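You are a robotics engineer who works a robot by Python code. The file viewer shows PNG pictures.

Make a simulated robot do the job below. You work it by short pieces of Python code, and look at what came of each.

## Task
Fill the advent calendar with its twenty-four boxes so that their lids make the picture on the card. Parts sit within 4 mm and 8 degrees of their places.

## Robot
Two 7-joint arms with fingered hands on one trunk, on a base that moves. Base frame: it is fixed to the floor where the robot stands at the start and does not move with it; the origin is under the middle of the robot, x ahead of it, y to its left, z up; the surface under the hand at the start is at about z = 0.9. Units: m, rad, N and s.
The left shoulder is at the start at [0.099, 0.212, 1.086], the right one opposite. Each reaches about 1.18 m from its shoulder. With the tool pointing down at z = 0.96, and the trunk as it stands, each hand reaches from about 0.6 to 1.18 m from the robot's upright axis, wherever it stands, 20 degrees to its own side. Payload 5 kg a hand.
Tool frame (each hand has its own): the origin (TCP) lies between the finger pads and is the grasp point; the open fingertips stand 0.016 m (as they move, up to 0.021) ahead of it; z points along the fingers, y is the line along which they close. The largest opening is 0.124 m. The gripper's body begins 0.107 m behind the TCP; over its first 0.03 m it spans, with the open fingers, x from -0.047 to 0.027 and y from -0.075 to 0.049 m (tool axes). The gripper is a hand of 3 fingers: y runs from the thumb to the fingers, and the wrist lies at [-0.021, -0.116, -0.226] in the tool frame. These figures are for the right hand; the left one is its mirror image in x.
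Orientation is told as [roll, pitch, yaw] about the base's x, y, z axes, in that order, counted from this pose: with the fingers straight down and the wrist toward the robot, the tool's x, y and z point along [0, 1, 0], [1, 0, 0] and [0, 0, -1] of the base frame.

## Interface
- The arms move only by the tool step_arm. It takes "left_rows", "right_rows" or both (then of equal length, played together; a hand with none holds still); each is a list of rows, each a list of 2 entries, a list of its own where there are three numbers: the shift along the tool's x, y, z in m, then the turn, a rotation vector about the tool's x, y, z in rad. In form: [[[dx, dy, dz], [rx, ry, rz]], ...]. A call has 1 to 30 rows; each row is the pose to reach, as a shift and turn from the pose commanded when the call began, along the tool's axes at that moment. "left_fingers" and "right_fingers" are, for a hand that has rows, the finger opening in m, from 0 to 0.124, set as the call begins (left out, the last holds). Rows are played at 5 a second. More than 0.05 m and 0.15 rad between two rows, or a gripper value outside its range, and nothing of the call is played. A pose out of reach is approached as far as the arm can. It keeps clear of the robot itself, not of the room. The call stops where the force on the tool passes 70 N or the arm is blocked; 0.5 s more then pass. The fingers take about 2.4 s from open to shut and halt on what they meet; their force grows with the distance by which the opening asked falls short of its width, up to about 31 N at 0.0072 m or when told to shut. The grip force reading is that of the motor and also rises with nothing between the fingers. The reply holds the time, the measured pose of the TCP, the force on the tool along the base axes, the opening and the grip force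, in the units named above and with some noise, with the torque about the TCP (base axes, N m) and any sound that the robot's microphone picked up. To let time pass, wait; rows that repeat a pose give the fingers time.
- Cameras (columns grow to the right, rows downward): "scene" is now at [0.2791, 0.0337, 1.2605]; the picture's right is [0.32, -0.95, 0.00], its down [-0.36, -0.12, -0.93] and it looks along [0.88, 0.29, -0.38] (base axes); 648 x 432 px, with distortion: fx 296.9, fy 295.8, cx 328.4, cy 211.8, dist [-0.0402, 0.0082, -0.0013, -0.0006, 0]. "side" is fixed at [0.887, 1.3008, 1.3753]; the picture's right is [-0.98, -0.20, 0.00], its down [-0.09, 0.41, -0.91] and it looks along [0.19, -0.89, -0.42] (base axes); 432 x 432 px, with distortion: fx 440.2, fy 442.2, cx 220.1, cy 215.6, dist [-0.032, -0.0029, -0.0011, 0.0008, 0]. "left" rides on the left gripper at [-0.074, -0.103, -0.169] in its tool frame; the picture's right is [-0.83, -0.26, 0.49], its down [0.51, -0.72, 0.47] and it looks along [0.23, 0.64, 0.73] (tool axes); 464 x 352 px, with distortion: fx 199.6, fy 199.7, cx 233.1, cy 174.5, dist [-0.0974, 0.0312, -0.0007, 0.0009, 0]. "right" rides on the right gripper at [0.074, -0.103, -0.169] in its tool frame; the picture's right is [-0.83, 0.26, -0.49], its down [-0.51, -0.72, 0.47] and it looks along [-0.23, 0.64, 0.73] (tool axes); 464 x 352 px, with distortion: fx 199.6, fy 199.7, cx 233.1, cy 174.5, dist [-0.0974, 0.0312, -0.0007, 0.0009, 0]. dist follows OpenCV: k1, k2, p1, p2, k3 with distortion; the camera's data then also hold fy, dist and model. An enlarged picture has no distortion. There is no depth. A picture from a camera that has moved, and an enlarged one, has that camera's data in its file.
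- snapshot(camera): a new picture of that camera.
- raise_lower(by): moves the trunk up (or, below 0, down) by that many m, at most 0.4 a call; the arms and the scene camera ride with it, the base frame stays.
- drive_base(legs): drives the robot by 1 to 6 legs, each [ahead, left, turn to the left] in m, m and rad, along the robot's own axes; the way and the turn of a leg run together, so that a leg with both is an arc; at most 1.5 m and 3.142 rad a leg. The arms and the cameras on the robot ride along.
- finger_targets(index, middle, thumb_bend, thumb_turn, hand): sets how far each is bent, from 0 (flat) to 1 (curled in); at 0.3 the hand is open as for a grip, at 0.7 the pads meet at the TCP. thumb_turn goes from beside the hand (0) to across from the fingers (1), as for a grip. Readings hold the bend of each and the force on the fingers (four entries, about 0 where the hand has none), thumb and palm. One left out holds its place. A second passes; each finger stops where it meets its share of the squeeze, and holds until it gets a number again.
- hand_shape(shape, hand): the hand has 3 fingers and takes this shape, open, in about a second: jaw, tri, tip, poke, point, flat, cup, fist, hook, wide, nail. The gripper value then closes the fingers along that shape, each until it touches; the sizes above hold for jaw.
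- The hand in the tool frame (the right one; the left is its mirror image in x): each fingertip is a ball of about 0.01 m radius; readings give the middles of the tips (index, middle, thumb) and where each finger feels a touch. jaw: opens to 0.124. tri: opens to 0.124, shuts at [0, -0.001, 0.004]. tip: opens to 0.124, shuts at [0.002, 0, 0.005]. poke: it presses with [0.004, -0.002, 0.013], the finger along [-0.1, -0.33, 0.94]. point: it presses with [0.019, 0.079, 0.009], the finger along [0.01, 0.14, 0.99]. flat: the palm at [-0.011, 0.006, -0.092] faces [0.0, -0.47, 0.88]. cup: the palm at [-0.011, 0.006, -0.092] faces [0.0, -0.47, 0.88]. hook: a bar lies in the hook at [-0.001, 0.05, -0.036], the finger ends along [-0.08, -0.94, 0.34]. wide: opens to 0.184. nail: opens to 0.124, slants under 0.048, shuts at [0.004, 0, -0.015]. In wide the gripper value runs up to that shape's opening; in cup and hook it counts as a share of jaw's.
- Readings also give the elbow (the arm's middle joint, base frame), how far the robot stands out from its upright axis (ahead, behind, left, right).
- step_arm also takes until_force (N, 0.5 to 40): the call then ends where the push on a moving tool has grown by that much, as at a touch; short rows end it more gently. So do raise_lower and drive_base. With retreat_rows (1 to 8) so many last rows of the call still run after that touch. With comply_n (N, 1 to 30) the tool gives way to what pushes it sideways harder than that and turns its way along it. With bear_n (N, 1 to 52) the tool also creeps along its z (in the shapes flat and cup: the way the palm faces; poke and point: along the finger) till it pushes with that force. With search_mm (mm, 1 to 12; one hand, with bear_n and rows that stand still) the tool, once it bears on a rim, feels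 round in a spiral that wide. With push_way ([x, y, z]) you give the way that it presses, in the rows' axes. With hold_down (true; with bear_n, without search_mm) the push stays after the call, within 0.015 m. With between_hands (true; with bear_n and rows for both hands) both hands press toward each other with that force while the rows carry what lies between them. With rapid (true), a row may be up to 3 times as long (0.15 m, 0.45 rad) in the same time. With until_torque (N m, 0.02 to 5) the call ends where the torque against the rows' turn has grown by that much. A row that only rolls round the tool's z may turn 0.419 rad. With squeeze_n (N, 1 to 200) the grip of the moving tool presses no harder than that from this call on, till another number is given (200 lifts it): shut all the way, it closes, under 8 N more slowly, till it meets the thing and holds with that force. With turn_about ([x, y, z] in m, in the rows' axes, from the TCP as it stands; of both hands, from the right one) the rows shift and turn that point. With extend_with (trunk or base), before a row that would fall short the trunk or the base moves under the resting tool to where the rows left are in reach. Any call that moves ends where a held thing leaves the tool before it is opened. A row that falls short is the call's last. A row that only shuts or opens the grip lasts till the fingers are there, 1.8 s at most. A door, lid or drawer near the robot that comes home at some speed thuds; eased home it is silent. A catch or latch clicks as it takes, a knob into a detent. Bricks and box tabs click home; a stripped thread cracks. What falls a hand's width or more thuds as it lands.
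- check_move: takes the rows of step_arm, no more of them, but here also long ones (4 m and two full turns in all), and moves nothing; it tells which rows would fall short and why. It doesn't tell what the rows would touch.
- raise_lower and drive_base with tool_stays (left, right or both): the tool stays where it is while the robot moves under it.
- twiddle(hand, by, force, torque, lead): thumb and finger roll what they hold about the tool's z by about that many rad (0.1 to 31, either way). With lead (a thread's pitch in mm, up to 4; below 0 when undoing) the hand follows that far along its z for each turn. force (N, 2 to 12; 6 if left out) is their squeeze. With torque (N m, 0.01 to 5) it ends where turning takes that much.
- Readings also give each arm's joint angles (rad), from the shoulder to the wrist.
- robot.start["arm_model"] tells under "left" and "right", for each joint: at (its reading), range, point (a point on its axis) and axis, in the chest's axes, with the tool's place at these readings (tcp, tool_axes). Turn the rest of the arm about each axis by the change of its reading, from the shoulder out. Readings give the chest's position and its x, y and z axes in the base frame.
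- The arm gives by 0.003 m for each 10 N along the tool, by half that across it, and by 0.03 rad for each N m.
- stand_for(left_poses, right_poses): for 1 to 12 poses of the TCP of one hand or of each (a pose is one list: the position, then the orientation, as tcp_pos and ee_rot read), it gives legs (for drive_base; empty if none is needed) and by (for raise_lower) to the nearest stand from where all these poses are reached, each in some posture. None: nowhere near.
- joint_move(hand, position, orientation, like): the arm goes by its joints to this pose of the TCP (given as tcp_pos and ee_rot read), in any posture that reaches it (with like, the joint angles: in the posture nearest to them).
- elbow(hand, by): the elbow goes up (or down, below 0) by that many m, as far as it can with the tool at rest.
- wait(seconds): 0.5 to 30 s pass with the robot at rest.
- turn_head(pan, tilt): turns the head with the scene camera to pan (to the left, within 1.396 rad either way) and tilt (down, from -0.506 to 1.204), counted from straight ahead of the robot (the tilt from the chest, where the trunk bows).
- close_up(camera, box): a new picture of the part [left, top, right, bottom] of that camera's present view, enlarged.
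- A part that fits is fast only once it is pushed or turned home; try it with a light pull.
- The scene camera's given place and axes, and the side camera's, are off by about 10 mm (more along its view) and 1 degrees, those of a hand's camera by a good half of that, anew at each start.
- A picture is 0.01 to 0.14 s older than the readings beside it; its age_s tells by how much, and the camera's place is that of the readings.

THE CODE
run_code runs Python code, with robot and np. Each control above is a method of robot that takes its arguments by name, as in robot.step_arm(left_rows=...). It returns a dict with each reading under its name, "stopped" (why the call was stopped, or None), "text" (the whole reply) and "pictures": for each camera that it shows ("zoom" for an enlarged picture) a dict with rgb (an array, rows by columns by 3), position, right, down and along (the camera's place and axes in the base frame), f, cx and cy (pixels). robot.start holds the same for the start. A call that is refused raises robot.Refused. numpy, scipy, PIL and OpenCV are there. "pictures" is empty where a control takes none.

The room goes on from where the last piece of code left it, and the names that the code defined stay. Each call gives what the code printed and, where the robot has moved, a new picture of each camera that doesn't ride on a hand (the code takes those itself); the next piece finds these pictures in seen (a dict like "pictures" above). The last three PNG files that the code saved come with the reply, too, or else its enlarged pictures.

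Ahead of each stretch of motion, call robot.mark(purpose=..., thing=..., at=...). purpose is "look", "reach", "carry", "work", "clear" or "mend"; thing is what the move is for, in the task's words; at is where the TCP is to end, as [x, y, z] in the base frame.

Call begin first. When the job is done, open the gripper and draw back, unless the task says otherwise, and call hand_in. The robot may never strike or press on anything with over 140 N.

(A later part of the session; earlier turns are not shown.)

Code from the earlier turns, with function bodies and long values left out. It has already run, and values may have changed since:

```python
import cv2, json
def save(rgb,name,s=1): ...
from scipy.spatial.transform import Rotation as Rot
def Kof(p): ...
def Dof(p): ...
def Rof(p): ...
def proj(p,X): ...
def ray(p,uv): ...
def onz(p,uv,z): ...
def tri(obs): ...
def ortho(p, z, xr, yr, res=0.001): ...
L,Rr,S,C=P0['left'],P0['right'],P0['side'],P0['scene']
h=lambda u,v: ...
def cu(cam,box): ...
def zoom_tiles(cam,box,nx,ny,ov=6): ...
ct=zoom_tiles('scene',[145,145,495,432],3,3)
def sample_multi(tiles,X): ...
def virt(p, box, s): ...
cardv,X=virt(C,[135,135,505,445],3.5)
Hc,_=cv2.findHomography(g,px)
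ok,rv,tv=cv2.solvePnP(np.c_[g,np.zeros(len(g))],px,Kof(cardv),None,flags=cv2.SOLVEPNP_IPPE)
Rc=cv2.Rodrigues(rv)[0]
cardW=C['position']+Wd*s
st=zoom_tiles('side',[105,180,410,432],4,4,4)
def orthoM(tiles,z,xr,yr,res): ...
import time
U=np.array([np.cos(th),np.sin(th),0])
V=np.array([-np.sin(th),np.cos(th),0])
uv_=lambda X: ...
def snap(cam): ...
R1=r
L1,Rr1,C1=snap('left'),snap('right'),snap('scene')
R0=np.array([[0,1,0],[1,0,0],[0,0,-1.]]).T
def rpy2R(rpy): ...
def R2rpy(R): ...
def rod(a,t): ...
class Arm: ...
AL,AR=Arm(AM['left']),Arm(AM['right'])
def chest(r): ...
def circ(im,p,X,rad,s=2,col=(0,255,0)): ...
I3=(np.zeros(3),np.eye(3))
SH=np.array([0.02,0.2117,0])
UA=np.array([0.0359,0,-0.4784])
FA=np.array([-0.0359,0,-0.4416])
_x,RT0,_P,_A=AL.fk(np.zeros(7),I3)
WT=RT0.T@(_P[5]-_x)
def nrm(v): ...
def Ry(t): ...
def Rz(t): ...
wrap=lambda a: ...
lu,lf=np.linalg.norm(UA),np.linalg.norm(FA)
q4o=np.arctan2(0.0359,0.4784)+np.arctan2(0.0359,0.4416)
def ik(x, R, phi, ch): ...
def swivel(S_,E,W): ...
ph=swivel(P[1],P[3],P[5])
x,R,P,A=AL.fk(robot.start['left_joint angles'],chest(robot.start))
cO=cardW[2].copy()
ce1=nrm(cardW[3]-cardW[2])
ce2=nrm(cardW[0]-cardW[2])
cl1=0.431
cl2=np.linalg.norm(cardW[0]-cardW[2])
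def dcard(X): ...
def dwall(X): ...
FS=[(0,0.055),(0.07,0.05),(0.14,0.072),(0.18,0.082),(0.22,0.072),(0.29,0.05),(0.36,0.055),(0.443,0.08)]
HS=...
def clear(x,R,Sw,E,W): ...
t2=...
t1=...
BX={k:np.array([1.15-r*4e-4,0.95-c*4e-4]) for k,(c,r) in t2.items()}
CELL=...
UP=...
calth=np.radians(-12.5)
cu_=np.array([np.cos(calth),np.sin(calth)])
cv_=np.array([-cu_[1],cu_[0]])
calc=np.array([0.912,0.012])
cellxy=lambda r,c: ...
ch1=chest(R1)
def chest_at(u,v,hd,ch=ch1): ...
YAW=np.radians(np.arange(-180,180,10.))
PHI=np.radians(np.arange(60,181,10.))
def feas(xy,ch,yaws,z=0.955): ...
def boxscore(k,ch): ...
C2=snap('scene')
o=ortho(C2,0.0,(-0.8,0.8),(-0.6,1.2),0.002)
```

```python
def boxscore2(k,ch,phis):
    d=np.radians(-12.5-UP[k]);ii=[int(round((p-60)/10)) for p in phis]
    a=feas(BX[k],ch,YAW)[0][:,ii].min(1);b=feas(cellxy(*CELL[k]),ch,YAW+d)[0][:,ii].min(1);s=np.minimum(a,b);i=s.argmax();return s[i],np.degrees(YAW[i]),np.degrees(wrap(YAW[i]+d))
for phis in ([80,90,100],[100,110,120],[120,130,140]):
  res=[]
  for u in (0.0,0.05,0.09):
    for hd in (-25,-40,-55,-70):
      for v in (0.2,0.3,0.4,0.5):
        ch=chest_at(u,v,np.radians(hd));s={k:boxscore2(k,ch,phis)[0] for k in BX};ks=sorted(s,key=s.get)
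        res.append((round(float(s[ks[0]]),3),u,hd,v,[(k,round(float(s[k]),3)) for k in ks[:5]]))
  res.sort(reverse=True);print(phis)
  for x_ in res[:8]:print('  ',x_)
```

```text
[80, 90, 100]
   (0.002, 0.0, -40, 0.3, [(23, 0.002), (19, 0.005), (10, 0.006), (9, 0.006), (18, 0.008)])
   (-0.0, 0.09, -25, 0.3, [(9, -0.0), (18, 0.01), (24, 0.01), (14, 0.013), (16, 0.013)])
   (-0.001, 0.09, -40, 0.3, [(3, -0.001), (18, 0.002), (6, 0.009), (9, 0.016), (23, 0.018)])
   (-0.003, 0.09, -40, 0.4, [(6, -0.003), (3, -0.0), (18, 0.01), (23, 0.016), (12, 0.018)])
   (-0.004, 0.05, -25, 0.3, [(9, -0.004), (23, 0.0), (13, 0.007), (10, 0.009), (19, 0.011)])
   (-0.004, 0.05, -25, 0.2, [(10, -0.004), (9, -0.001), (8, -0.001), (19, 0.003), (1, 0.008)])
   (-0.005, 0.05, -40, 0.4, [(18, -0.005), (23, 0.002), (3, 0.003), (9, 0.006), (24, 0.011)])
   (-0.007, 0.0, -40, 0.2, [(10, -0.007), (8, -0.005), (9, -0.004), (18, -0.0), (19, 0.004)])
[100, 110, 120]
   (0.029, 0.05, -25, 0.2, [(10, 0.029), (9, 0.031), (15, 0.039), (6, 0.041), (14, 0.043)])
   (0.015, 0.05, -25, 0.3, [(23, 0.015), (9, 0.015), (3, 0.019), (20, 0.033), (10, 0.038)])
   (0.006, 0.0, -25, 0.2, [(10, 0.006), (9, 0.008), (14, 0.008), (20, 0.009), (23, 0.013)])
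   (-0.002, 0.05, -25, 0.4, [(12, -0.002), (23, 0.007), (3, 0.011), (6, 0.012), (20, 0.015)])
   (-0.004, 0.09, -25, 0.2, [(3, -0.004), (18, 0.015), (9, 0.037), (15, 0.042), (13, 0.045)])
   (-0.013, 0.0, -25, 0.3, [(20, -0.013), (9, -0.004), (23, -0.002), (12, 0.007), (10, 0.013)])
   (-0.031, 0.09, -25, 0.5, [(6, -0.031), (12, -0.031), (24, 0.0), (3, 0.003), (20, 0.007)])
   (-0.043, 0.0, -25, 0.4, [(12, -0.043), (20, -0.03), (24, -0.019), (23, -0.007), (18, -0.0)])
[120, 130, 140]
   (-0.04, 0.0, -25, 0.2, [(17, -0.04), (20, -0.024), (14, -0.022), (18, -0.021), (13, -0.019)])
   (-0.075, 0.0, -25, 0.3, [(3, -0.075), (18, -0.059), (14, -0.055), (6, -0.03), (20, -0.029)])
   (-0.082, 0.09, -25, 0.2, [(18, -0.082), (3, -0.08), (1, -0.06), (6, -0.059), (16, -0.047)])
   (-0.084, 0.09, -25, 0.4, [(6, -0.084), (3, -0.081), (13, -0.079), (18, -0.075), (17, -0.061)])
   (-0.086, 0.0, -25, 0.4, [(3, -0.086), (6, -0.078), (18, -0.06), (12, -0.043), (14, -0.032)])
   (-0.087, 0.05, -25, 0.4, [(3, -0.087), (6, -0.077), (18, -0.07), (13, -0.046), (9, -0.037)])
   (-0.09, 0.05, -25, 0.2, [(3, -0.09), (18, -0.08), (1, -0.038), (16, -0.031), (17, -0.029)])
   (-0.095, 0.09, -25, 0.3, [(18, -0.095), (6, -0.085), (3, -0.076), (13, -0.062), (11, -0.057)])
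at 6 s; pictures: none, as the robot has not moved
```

```python
from scipy.spatial.transform import Slerp
def track(A_,q,poses,chs=None,ch=None,qref=None,k=0.0,Wt=None):
    q=np.array(q,float);out=[]
    Wi=np.ones(7) if Wt is None else Wt
    for i,(xt,Rt) in enumerate(poses):
        c=ch if chs is None else chs[i]
        for it in range(4):
            x,R,P,J=A_.jac(q,c);e=np.r_[xt-x,Rot.from_matrix(Rt@R.T).as_rotvec()]
            Jp=(Wi[:,None]*J.T)@np.linalg.inv((J*Wi)@J.T+1e-5*np.eye(6));dq=Jp@e
            if qref is not None: dq+=(np.eye(7)-Jp@J)@(k*(qref-q))
            q=q+dq
        out.append(q.copy())
    return np.array(out)
c0=chest(robot.start);sl=Slerp([0,1],Rot.from_matrix([c0[1],ch1[1]]));ts=np.linspace(0,1,40)
chs=[(c0[0]+(ch1[0]-c0[0])*t,sl(t).as_matrix()) for t in ts]
for A_,hn in ((AL,'left'),(AR,'right')):
    q0=np.array(robot.start[hn+'_joint angles']);q1=np.array(R1[hn+'_joint angles'])
    xa,Ra,_,_=A_.fk(q0,c0);xb,Rb,_,_=A_.fk(q1,ch1)
    ps=[(xa+(xb-xa)*t,Rb) for t in ts]
    print(hn,'real',q1);print('minnorm',track(A_,q0,ps,chs)[-1]);print('ref',track(A_,q0,ps,chs,qref=q0,k=0.3)[-1])
```

```text
left real [ 1.524  0.579 -0.599  1.627  0.862 -1.923  0.562]
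minnorm [ 1.6061  0.6621 -0.7559  1.627   0.9843 -1.8314  0.6346]
ref [ 1.6068  0.6626 -0.7571  1.627   0.9852 -1.8308  0.6351]
right real [ 1.709  0.948 -0.878  1.911 -1.883  1.801 -2.347]
minnorm [ 1.6684  0.9268 -0.8201  1.911  -1.9076  1.8336 -2.3583]
ref [ 1.6716  0.9286 -0.8247  1.911  -1.9055  1.831  -2.3574]
at 6 s; pictures: none, as the robot has not moved
```

```python
def feas2(xy,ch,yaws,phis,z=0.955):
    Y,Ph=np.meshgrid(yaws,np.radians(phis),indexing='ij');R=Rz(Y)@R0;x=np.broadcast_to(np.r_[xy,z],Y.shape+(3,))
    q,Sw,E,W,ok=ik(x,R,Ph,ch);m=np.minimum(q-AL.rng[:,0],AL.rng[:,1]-q)
    c1,c2=clear(x,R,Sw,E,W);D=np.linalg.norm(W-Sw,axis=-1)
    return np.stack([c1,c2+0.02,0.92-D+0.02,m.min(-1)*0.3],-1).min(1),q
def bs(k,ch,phis):
    d=np.radians(-12.5-UP[k]);a,qa=feas2(BX[k],ch,YAW,phis);b,qb=feas2(cellxy(*CELL[k]),ch,YAW+d,phis);s=np.minimum(a.min(1),b.min(1));i=s.argmax()
    return s[i],np.degrees(YAW[i]),np.degrees(wrap(YAW[i]+d)),a[i],b[i],qa[i,0],qb[i,0]
for phis in ([90],[100],[110],[120]):
  res=[]
  for u in (0.04,0.07,0.10):
    for hd in (-15,-22,-30,-38):
      for v in (0.15,0.2,0.25,0.3):
        ch=chest_at(u,v,np.radians(hd));s={k:bs(k,ch,phis)[0] for k in BX};ks=sorted(s,key=s.get)
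        res.append((round(float(s[ks[0]]),3),u,hd,v,[(k,round(float(s[k]),3)) for k in ks[:5]]))
  res.sort(reverse=True);print(phis)
  for x_ in res[:5]:print('  ',x_)
ch=chest_at(0.08,0.24,np.radians(-24))
for k in BX:
    o=bs(k,ch,[105]);print(k,CELL[k],round(o[0],3),round(o[1]),round(o[2]),*[np.round(a,2) for a in o[3:]])
```

```text
[90]
   (0.036, 0.1, -38, 0.25, [(9, 0.036), (23, 0.039), (19, 0.042), (18, 0.045), (3, 0.046)])
   (0.034, 0.1, -38, 0.3, [(23, 0.034), (3, 0.045), (18, 0.045), (20, 0.046), (12, 0.046)])
   (0.028, 0.1, -30, 0.25, [(9, 0.028), (23, 0.028), (18, 0.033), (12, 0.034), (14, 0.034)])
   (0.026, 0.1, -22, 0.3, [(24, 0.026), (20, 0.026), (14, 0.027), (3, 0.027), (23, 0.029)])
   (0.026, 0.1, -30, 0.3, [(23, 0.026), (18, 0.033), (12, 0.033), (20, 0.034), (14, 0.034)])
[100]
   (0.048, 0.1, -30, 0.3, [(9, 0.048), (23, 0.051), (22, 0.06), (20, 0.062), (13, 0.063)])
   (0.042, 0.1, -30, 0.15, [(9, 0.042), (6, 0.05), (10, 0.051), (14, 0.055), (23, 0.056)])
   (0.042, 0.1, -38, 0.15, [(6, 0.042), (3, 0.044), (18, 0.047), (9, 0.048), (10, 0.055)])
   (0.042, 0.07, -38, 0.2, [(9, 0.042), (3, 0.049), (10, 0.055), (23, 0.057), (6, 0.058)])
   (0.042, 0.07, -38, 0.15, [(9, 0.042), (14, 0.051), (10, 0.051), (8, 0.053), (6, 0.053)])
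[110]
   (0.06, 0.1, -30, 0.15, [(9, 0.06), (22, 0.06), (17, 0.063), (10, 0.063), (24, 0.066)])
   (0.053, 0.1, -22, 0.2, [(9, 0.053), (22, 0.06), (10, 0.063), (24, 0.066), (23, 0.068)])
   (0.053, 0.07, -30, 0.2, [(9, 0.053), (6, 0.058), (10, 0.06), (22, 0.06), (24, 0.066)])
   (0.05, 0.1, -22, 0.15, [(9, 0.05), (10, 0.056), (22, 0.06), (24, 0.066), (14, 0.066)])
   (0.05, 0.07, -30, 0.15, [(9, 0.05), (10, 0.051), (22, 0.06), (24, 0.066), (17, 0.066)])
[120]
   (0.06, 0.1, -22, 0.15, [(9, 0.06), (22, 0.06), (15, 0.061), (10, 0.064), (24, 0.066)])
   (0.055, 0.1, -15, 0.15, [(10, 0.055), (9, 0.056), (14, 0.059), (22, 0.06), (2, 0.061)])
   (0.053, 0.07, -22, 0.2, [(9, 0.053), (10, 0.056), (6, 0.058), (23, 0.059), (22, 0.06)])
   (0.053, 0.07, -22, 0.15, [(10, 0.053), (2, 0.053), (9, 0.055), (14, 0.057), (22, 0.06)])
   (0.052, 0.04, -30, 0.2, [(18, 0.052), (9, 0.053), (10, 0.055), (6, 0.056), (17, 0.057)])
2 (0, 2) 0.08 20 -72 [0.32 0.17 0.11 0.31] [0.08 0.08 0.1  0.21] [ 1.33  1.37 -1.51  1.07  1.24 -0.68  0.7 ] [ 1.64  0.55 -1.86  1.03  2.04 -0.66 -0.59]
9 (3, 5) 0.039 80 88 [0.21 0.1  0.1  0.18] [0.04 0.21 0.07 0.04] [ 1.55  1.09 -1.74  1.    1.03 -1.4   1.89] [ 1.63 -0.02 -1.9   0.87  1.52 -1.88  2.84]
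7 (2, 0) 0.074 -10 75 [0.24 0.19 0.2  0.28] [0.08 0.17 0.17 0.07] [ 1.42  1.43 -1.63  1.43  1.32 -0.59  0.42] [ 1.67  0.51 -1.9   1.32  1.26 -1.76  2.58]
14 (1, 3) 0.07 -30 60 [0.37 0.24 0.08 0.18] [0.07 0.14 0.09 0.1 ] [ 0.96  1.43 -1.13  0.9   2.25 -0.8  -0.98] [ 1.64  0.18 -1.89  0.97  1.2  -1.68  2.31]
21 (0, 1) 0.081 90 -80 [0.23 0.17 0.14 0.15] [0.09 0.08 0.09 0.2 ] [ 1.52  1.25 -1.72  1.2   1.04 -1.5   2.06] [ 1.63  0.6  -1.85  0.98  2.21 -0.76 -0.91]
4 (2, 1) 0.098 80 -111 [0.2  0.19 0.19 0.16] [0.1  0.16 0.14 0.17] [ 1.57  1.29 -1.78  1.39  0.99 -1.48  2.06] [ 1.65  0.69 -1.87  1.2   2.31 -0.96 -1.33]
17 (1, 1) 0.083 -40 52 [0.42 0.33 0.12 0.16] [0.08 0.13 0.15 0.12] [-0.6   1.47  0.43  1.09  2.29 -0.87 -1.16] [ 1.66  0.43 -1.89  1.24  1.1  -1.6   2.23]
13 (2, 2) 0.067 130 -138 [0.25 0.24 0.16 0.07] [0.07 0.12 0.09 0.15] [ 1.49  1.33 -1.69  1.27  1.31 -1.79  2.64] [ 1.63  0.47 -1.85  0.93  2.37 -1.29 -1.74]
11 (2, 3) 0.089 90 -94 [0.17 0.25 0.25 0.11] [0.09 0.19 0.16 0.2 ] [ 1.62  1.34 -1.84  1.62  1.05 -1.64  2.36] [ 1.66  0.59 -1.89  1.28  2.12 -0.71 -0.84]
6 (3, 0) 0.076 -120 -113 [0.39 0.37 0.08 0.09] [0.08 0.2  0.19 0.18] [ 0.61  1.47 -0.79  0.91  2.17 -1.7  -2.34] [ 1.66  0.85 -1.88  1.39  2.27 -0.95 -1.35]
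3 (1, 4) 0.078 110 -79 [0.23 0.35 0.28 0.09] [0.08 0.14 0.12 0.21] [-0.74  1.54  0.51  1.71  1.11 -1.71  2.53] [ 1.65  0.46 -1.88  1.13  1.97 -0.63 -0.5 ]
18 (1, 5) 0.075 -160 -52 [0.29 0.29 0.16 0.08] [0.08 0.13 0.15 0.2 ] [ 1.37  1.41 -1.57  1.27  1.99 -1.76 -2.56] [ 1.66  0.39 -1.9   1.22  1.29 -0.63  0.55]
22 (0, 0) 0.06 40 -54 [0.12 0.06 0.13 0.22] [0.09 0.06 0.14 0.21] [ 1.62  0.89 -1.83  1.16  0.96 -1.19  1.64] [ 1.65  0.74 -1.86  1.22  1.68 -0.58 -0.08]
24 (0, 4) 0.066 50 -47 [0.1  0.07 0.12 0.19] [0.08 0.07 0.12 0.21] [ 1.63  0.7  -1.85  1.1   1.01 -1.37  1.87] [ 1.65  0.41 -1.88  1.1   1.35 -0.63  0.49]
10 (3, 3) 0.056 -80 -90 [0.1  0.06 0.06 0.15] [0.06 0.24 0.22 0.2 ] [ 1.58  0.7  -1.79  0.74  2.37 -0.96 -1.24] [ 1.69  0.67 -1.91  1.5   1.88 -0.6  -0.51]
5 (1, 2) 0.091 30 -76 [0.09 0.15 0.23 0.2 ] [0.09 0.14 0.15 0.21] [ 1.66  1.09 -1.88  1.54  0.85 -1.17  1.68] [ 1.66  0.64 -1.88  1.25  1.94 -0.62 -0.49]
20 (0, 3) 0.061 100 -89 [0.1  0.07 0.11 0.07] [0.06 0.09 0.06 0.17] [ 1.63  0.69 -1.85  1.08  1.32 -1.78  2.57] [ 1.61  0.4  -1.85  0.8   2.3  -0.85 -1.04]
12 (0, 5) 0.074 -40 -42 [0.08 0.14 0.21 0.21] [0.07 0.08 0.11 0.2 ] [ 1.66  1.01 -1.88  1.49  1.33 -0.58  0.36] [ 1.65  0.3  -1.88  1.04  1.27 -0.68  0.67]
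19 (3, 1) 0.071 90 170 [0.07 0.18 0.22 0.08] [0.07 0.14 0.1  0.09] [ 1.67  1.   -1.89  1.51  1.19 -1.73  2.55] [ 1.64  0.45 -1.87  1.    2.13 -1.71 -2.39]
15 (2, 4) 0.076 -20 -111 [0.08 0.23 0.31 0.19] [0.08 0.17 0.11 0.17] [ 1.69  1.25 -1.93  1.81  0.88 -0.73  1.  ] [ 1.65  0.44 -1.88  1.08  2.3  -0.89 -1.19]
8 (3, 2) 0.067 170 -110 [0.1  0.12 0.1  0.07] [0.08 0.22 0.19 0.19] [ 1.63  0.67 -1.84  1.03  2.03 -1.78 -2.57] [ 1.67  0.7  -1.89  1.4   2.21 -0.83 -1.14]
1 (1, 0) 0.085 -110 59 [0.18 0.28 0.21 0.18] [0.09 0.14 0.15 0.11] [ 1.58  1.31 -1.8   1.48  2.27 -1.13 -1.61] [ 1.66  0.5  -1.89  1.25  1.12 -1.63  2.28]
16 (3, 4) 0.085 -110 -116 [0.13 0.28 0.24 0.19] [0.09 0.21 0.15 0.18] [ 1.64  1.24 -1.86  1.58  2.23 -1.02 -1.47] [ 1.66  0.49 -1.89  1.26  2.26 -0.87 -1.19]
23 (2, 5) 0.051 170 78 [0.07 0.21 0.19 0.1 ] [0.05 0.18 0.05 0.06] [ 1.67  0.83 -1.88  1.4   2.05 -1.67 -2.39] [ 1.61 -0.07 -1.9   0.7   1.38 -1.81  2.55]
at 6 s; pictures: none, as the robot has not moved
```

```python
tgt=(0.09*U+0.19*V)[:2]-np.array([0.0011,0.0003]);t_=np.radians(-26)
Mx=np.array([[np.sin(t_),-(1-np.cos(t_))],[1-np.cos(t_),np.sin(t_)]])/t_
leg=np.linalg.solve(Mx,tgt);print(leg)
robot.mark(purpose='reach',thing='boxes and calendar (take the stand)',at=[0.903,0.051,1.417])
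r=robot.drive_base(legs=[[float(leg[0]),float(leg[1]),float(t_)]]);print(r['stopped'])
r=robot.turn_head(pan=0.65,tilt=0.68);print(r['text']);R2=r
L2=snap('left');save(L2['rgb'],'l2.png',2)
```

```text
[0.0763 0.1969]
None
clock: 9.8
left_tcp_pos: [0.8974, 0.0466, 1.4191]
left_ee_rot: [0.001, -0.002, -0.465]
left_ft_force: [0.0, -0.3, -0.2]
left_torque: [0.03, 0.0, 0.0]
left_grip_width: 0.1235
left_grasp_force: 0.2
left_shape: jaw
left_bend: [0.3, 0.3, 0.3, 0.97]
left_finger forces: [0.1, 0.0, 0.1, 0.0, 0.1, 0.0]
left_fingertips: [[-0.0087, 0.0715, 0.0032], [0.017, 0.0714, 0.005], [-0.0003, -0.0719, 0.0015]]
left_joint angles: [1.522, 0.581, -0.599, 1.628, 0.862, -1.923, 0.562]
left_elbow: [0.6978, 0.396, 1.3167]
right_tcp_pos: [0.5633, -0.3577, 1.4317]
right_ee_rot: [0.001, -0.002, -0.463]
right_ft_force: [0.2, -0.9, 0.5]
right_torque: [0.03, 0.0, 0.01]
right_grip_width: 0.1236
right_grasp_force: 0.0
right_shape: jaw
right_bend: [0.3, 0.3, 0.3, 0.97]
right_finger forces: [0.1, 0.1, 0.1, 0.0, 0.0, 0.1]
right_fingertips: [[0.0088, 0.0715, 0.0035], [-0.0153, 0.0723, 0.0051], [0.0001, -0.0717, 0.002]]
right_joint angles: [1.709, 0.949, -0.878, 1.915, -1.883, 1.801, -2.347]
right_elbow: [0.1396, -0.4876, 1.3871]
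trunk travel left (down, up): [-0.554, 0.009]
robot x, y, heading: [0.1203, 0.1765, -0.464]
stands out: [0.849, 0.26, 0.553, 0.68]
chest position: [0.113, 0.1796, 1.3738]
chest axes: [[0.8831, -0.4421, -0.1571], [0.4476, 0.8942, -0.0001], [0.1405, -0.0703, 0.9876]]
head pan, tilt: [0.649, 0.681]
at 10 s; pictures: scene, side, l2.png
```

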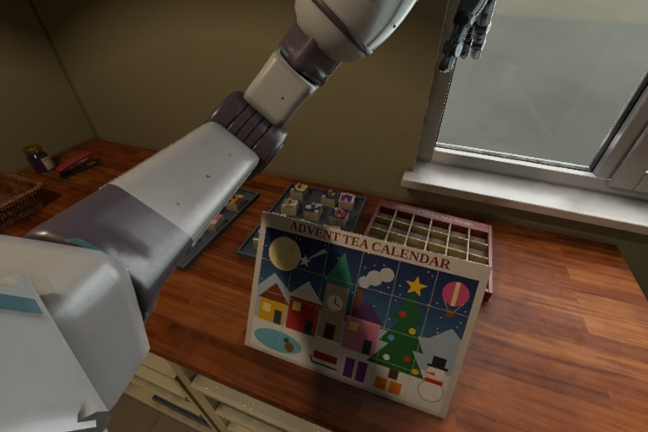

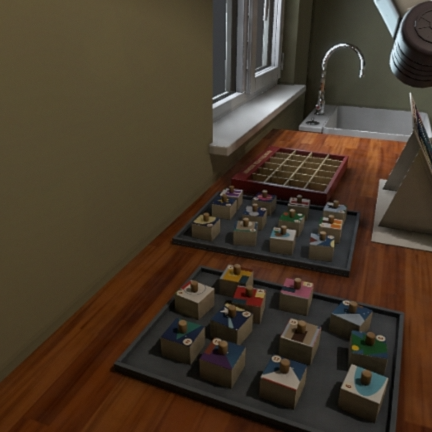

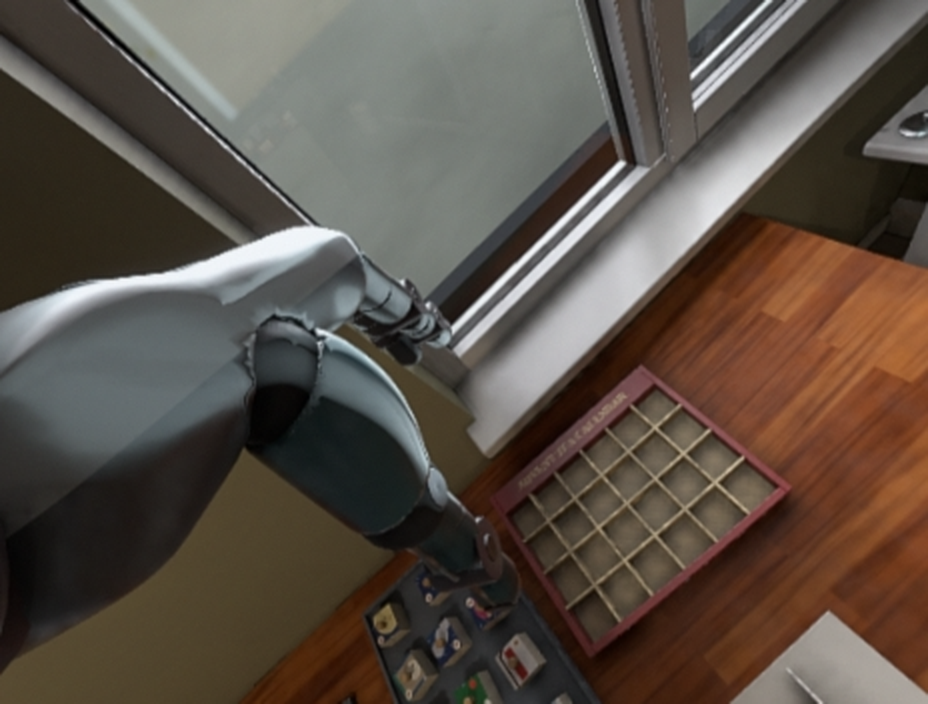

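```python
t0=time.time()
ss=[robot.snapshot(camera='left') for i in range(6)]
print(time.time()-t0,ss[0].keys(),ss[0]['text'])
for s_ in ss: p=s_['pictures']['left'];print(p['position'],p['right'],p['along'])
t0=time.time()
zs=[robot.close_up(camera='left',box=[240,175,400,335]) for i in range(3)]
print(time.time()-t0,zs[0].keys())
for s_ in zs: p=s_['pictures']['zoom'];print(p['position'],p['right'],p['along'],p['f'],p['cx'],p['cy'],p['rgb'].shape)
save(p['rgb'],'z.png',2)
cs=[robot.check_move(left_rows=[[[0,0,0],[0,0,0]]]) for i in range(3)];print(cs)
```

```text
2.087752103805542 dict_keys(['stopped', 'text', 'taken', 'pictures']) taken
[0.7723 0.028  1.5889] [-0.6068 -0.6238 -0.4927] [ 0.6776 -0.0818 -0.7308]
[0.7723 0.028  1.5889] [-0.6068 -0.6238 -0.4927] [ 0.6776 -0.0818 -0.7308]
[0.7723 0.028  1.5889] [-0.6068 -0.6238 -0.4927] [ 0.6776 -0.0818 -0.7308]
[0.7723 0.028  1.5889] [-0.6068 -0.6238 -0.4927] [ 0.6776 -0.0818 -0.7308]
[0.7723 0.028  1.5889] [-0.6068 -0.6238 -0.4927] [ 0.6776 -0.0818 -0.7308]
[0.7723 0.028  1.5889] [-0.6068 -0.6238 -0.4927] [ 0.6776 -0.0818 -0.7308]
0.9474353790283203 dict_keys(['stopped', 'text', '2.05 times; it has an f, cx and cy of its own', 'pictures'])
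[0.7723 0.028  1.5889] [-0.6068 -0.6238 -0.4927] [ 0.6776 -0.0818 -0.7308] 408.4 40.4 -1.1 (354, 464, 3)
[0.7723 0.028  1.5889] [-0.6068 -0.6238 -0.4927] [ 0.6776 -0.0818 -0.7308] 408.4 40.4 -1.1 (354, 464, 3)
[0.7723 0.028  1.5889] [-0.6068 -0.6238 -0.4927] [ 0.6776 -0.0818 -0.7308] 408.4 40.4 -1.1 (354, 464, 3)
[{'stopped': None, 'text': 'every row is in reach\nleft fingertips at the last pose, as now bent (base frame): [[0.957, 0.008, 1.415], [0.968, 0.03, 1.415], [0.834, 0.08, 1.417]]', 'every row is in reach': '', 'left fingertips at the last pose, as now bent (base frame)': [[0.957, 0.008, 1.415], [0.968, 0.03, 1.415], [0.834, 0.08, 1.417]], 'pictures': {}}, {'stopped': None, 'text': 'every row is in reach\nleft fingertips at the last pose, as now bent (base frame): [[0.957, 0.008, 1.415], [0.968, 0.03, 1.415], [0.834, 0.08, 1.417]]', 'every row is in reach': '', 'left fingertips at the last pose, as now bent (base frame)': [[0.957, 0.008, 1.415], [0.968, 0.03, 1.415], [0.834, 0.08, 1.417]], 'pictures': {}}, {'stopped': None, 'text': 'every row is in reach\nleft fingertips at the last pose, as now bent (base frame): [[0.957, 0.008, 1.415], [0.968, 0.03, 1.415], [0.834, 0.08, 1.417]]', 'every row is in reach': '', 'left fingertips at the last pose, as now bent (base frame)': [[0.957, 0.008, 1.415], [0.968, 0.03, 1.415], [0.834, 0.08, 1.417]], 'pictures': {}}]
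at 10 s; pictures: scene, side, z.png
```

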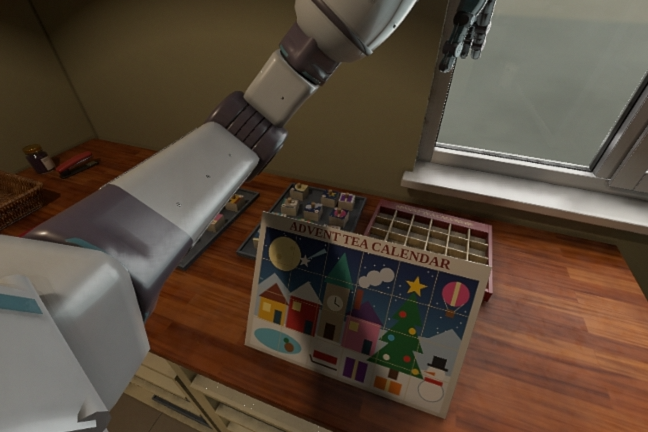

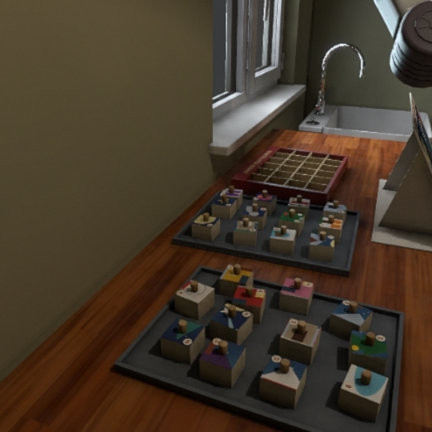

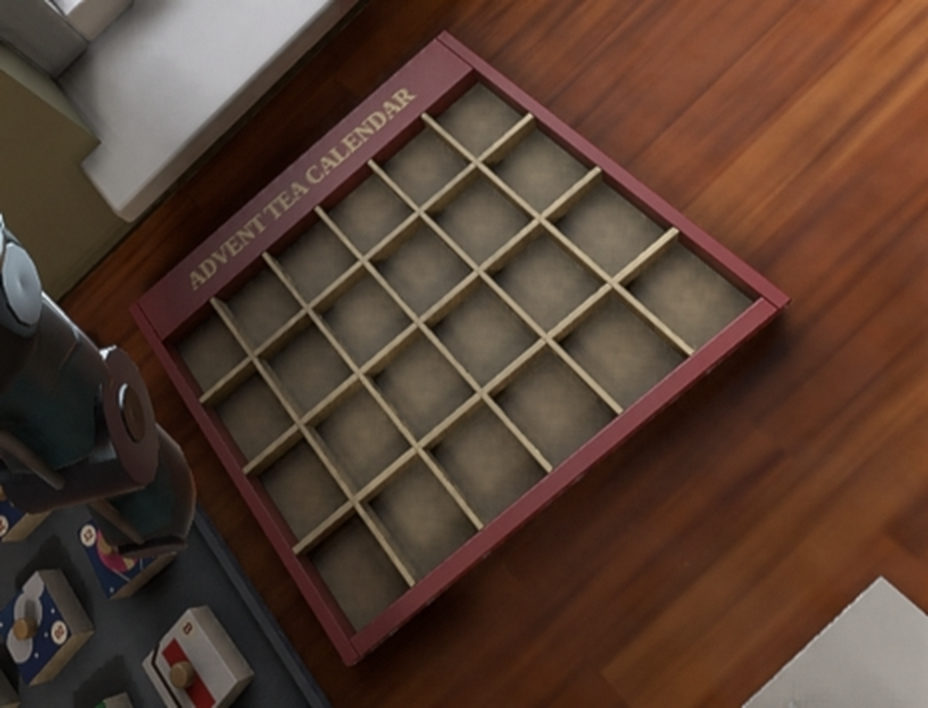

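```python
def toolpose(r): return np.array(r['left_tcp_pos'],float),rpy2R(r['left_ee_rot'])
for rr,p in ((robot.start,L),(R1,L1),(R2,L2)):
    x,R=toolpose(rr);print(R.T@(p['position']-x),(Rof(p)@R).round(4).ravel())
VIEWS={}
VIEWS['L0']=dict(cam='left',r=robot.start,tiles=[L]);VIEWS['L1']=dict(cam='left',r=R1,tiles=[L1])
VIEWS['L2']=dict(cam='left',r=R2,tiles=zoom_tiles('left',[240,178,400,332],3,4,3)+zoom_tiles('left',[176,275,290,352],2,2,3))
calS=zoom_tiles('side',[226,140,354,204],3,2,3)
VIEWS['S']=dict(cam='side',r=None,tiles=st+calS)
VIEWS['C3']=dict(cam='scene',r=R2,tiles=zoom_tiles('scene',[262,176,500,300],3,2,3))
cardT2=zoom_tiles('scene',[240,205,495,425],3,3,4)
print([t['f'] for t in VIEWS['L2']['tiles']])
q_,X=virt(calS[0],[0,0,1,1],1)
q_,X=virt(S,[222,136,358,208],9);save(np.clip(sample_multi(calS,X)*1.4,0,255),'calS.png')
save(np.clip(orthoM(VIEWS['L2']['tiles'],0.935,(0.74,1.12),(-0.21,0.23),0.0004)*1.4,0,255),'calL.png')
save(np.clip(cu('left',[180,120,280,310])['rgb']*1.5,0,255),'fing.png',2)
```

```text
[-0.075  -0.103  -0.1688] [-0.8319 -0.2642  0.488   0.5059 -0.7227  0.471   0.2282  0.6387  0.7349]
[-0.0748 -0.1046 -0.1694] [-0.8305 -0.2623  0.4914  0.5065 -0.7226  0.4704  0.2317  0.6396  0.733 ]
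[-0.0726 -0.1031 -0.1701] [-0.8301 -0.2636  0.4914  0.508  -0.7209  0.4714  0.23    0.6409  0.7323]
[1538.8, 1467.7, 1382.7, 1520.9, 1443.5, 1366.5, 1449.6, 1406.4, 1364.7, 1384.5, 1356.4, 1384.5, 1393.7, 1395.5, 1368.2, 1371.8]
at 10 s; pictures: calS.png, calL.png, fing.png
```

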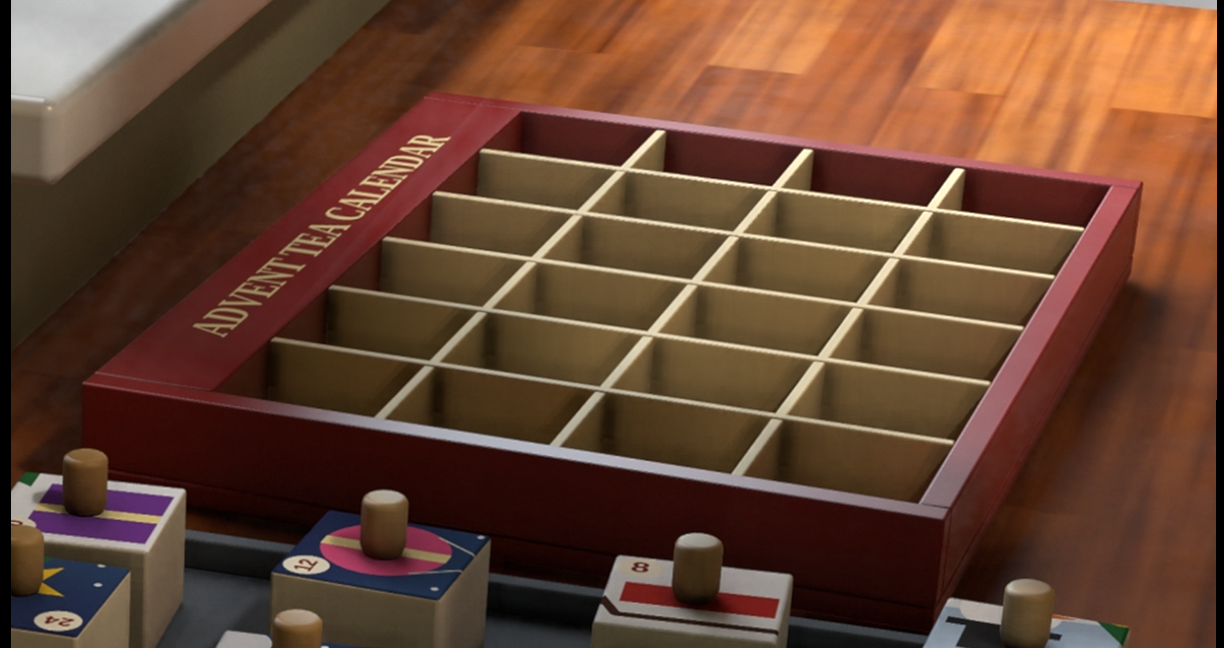

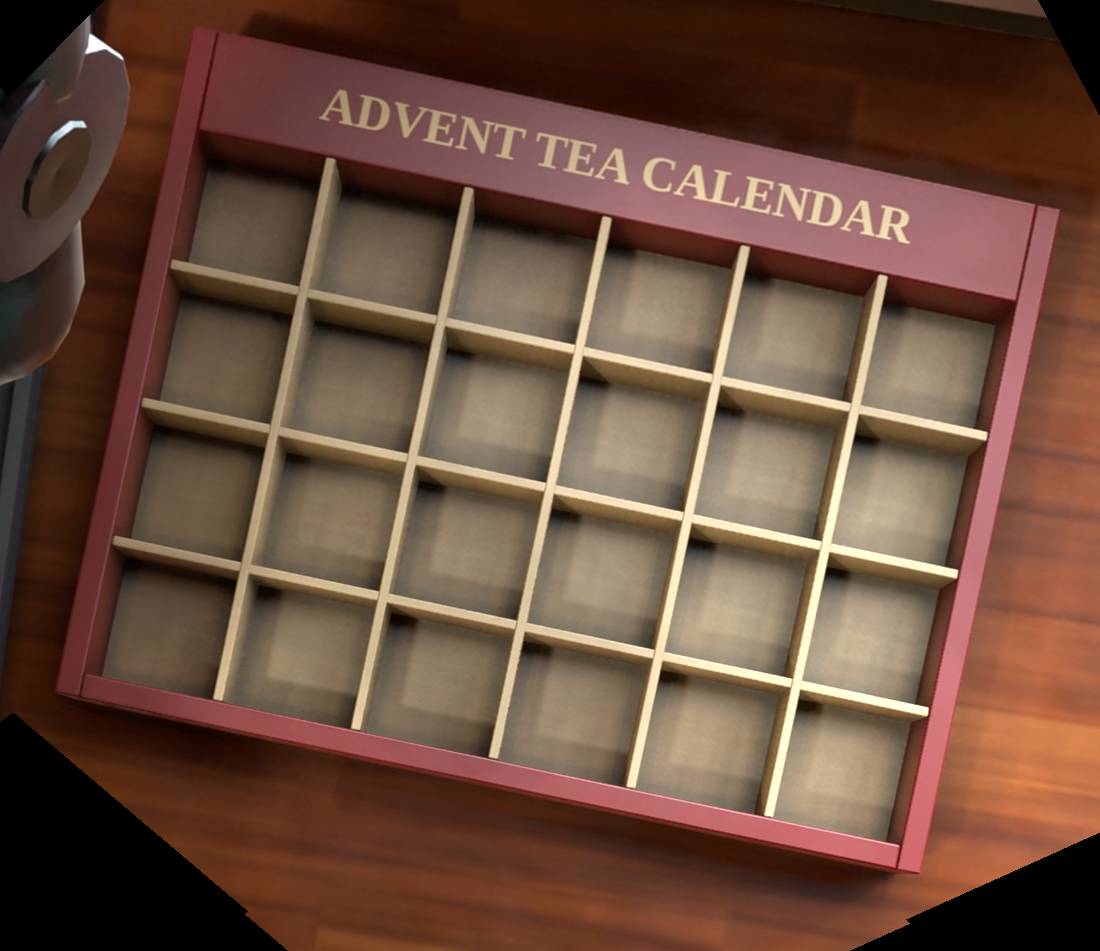

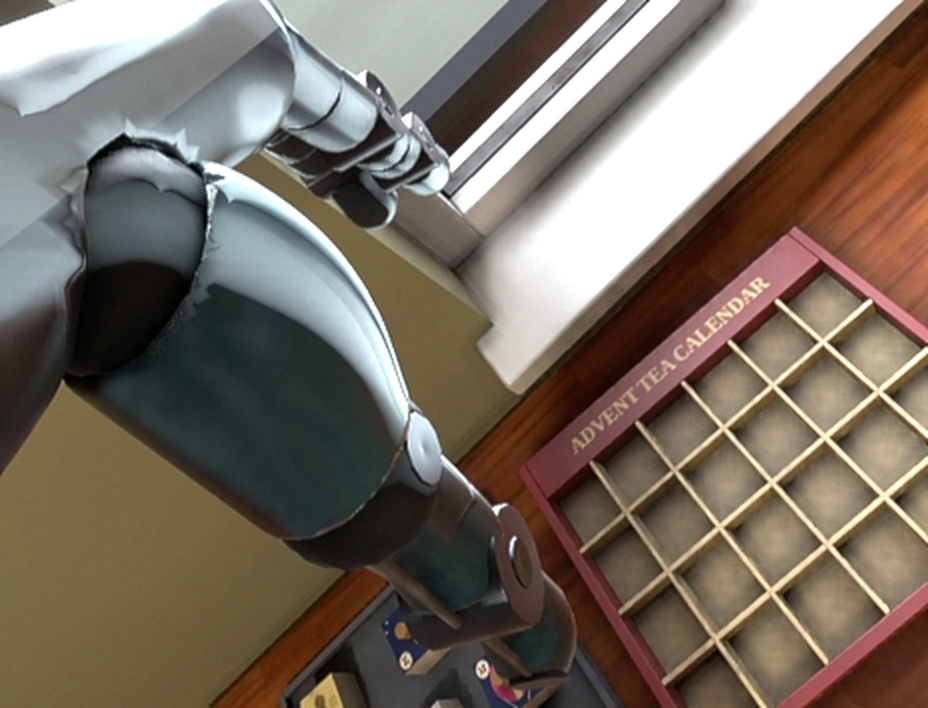

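```python
from scipy.optimize import least_squares
from scipy.ndimage import map_coordinates, gaussian_filter, gaussian_filter1d
def rect_card(tiles,H,N=200,pad=20):
    gx,gy=np.meshgrid((np.arange(6*N+2*pad)-pad+.5)/N,(np.arange(4*N+2*pad)-pad+.5)/N)
    n=cv2.perspectiveTransform(np.stack([gx,gy],-1).reshape(1,-1,2),H)[0].reshape(gx.shape+(2,))
    p=tiles[0];X=p['position']+np.concatenate([n,np.ones_like(n[...,:1])],-1)@Rof(p)
    return sample_multi(tiles,X)
def refine_card(tiles,H,ymax=4):
    for it,sr in enumerate((12,6,4)):
        im=rect_card(tiles,H);src=[];dst=[];nn=[]
        f=im[...,0]-0.0*im[...,2]
        for vert in (0,1):
            for i in range(1,6 if vert else 4):
                for t in np.arange(0.1,4 if vert else 6,0.1):
                    if abs(t-round(t))<0.05: continue
                    a=int(t*200+20);b=i*200+20
                    pr=(im[a-6:a+6,b-sr-6:b+sr+6].mean(0) if vert else im[b-sr-6:b+sr+6,a-6:a+6].mean(1))
                    if pr.min()<1: continue
                    pr=gaussian_filter1d(pr,0.8,axis=0);rd=np.minimum(np.linalg.norm(pr[4:-4]-pr[:-8],axis=1),np.linalg.norm(pr[4:-4]-pr[8:],axis=1))
                    if np.linalg.norm(pr[0]-pr[-1])>15 or rd.max()<15: continue
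                    w=np.clip(rd-rd.max()*.4,0,None);o=(w*np.arange(len(w))).sum()/w.sum()+4-sr-6+.5
                    g0=np.array([i,t] if vert else [t,i]);n_=np.array([1,0] if vert else [0,1])
                    src.append(g0);dst.append(g0+n_*o/200);nn.append(n_)
        src,dst,nn=map(np.array,(src,dst,nn))
        def res(p):
            D=np.eye(3)+np.r_[p,0].reshape(3,3);q=np.c_[src,np.ones(len(src))]@D.T;return ((q[:,:2]/q[:,2:]-dst)*nn).sum(1)*200
        s=least_squares(res,np.zeros(8),loss='cauchy',f_scale=0.5);H=H@(np.eye(3)+np.r_[s.x,0].reshape(3,3))
    print(len(src),np.median(abs(s.fun)));return H
H1=refine_card(ct,np.linalg.inv(Kof(cardv))@Hc)
C3=snap('scene')
pxs=np.array([[267.3,228.5],[477,275.5],[446,412],[249.5,343]]);d=ray(C3,pxs)@Rof(C3).T
gw=(np.c_[np.array([[0,0],[6,0],[6,4],[0,4]]),np.zeros(4)]@Rc.T+tv.ravel())@Rof(cardv)*0.06739+C['position']
print(proj(C3,gw))
d=(gw-C3['position'])@Rof(C3).T
H2=cv2.getPerspectiveTransform(np.float32([[0,0],[6,0],[6,4],[0,4]]),np.float32(d[:,:2]/d[:,2:]))
save(np.clip(rect_card(cardT2,H2)*1.5,0,255),'card2.png')
```

```text
232 0.09591053858916121
[[265.9248 226.6297]
 [479.9739 280.9487]
 [440.0639 413.9002]
 [249.6366 344.0351]]
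at 10 s; pictures: card2.png
```

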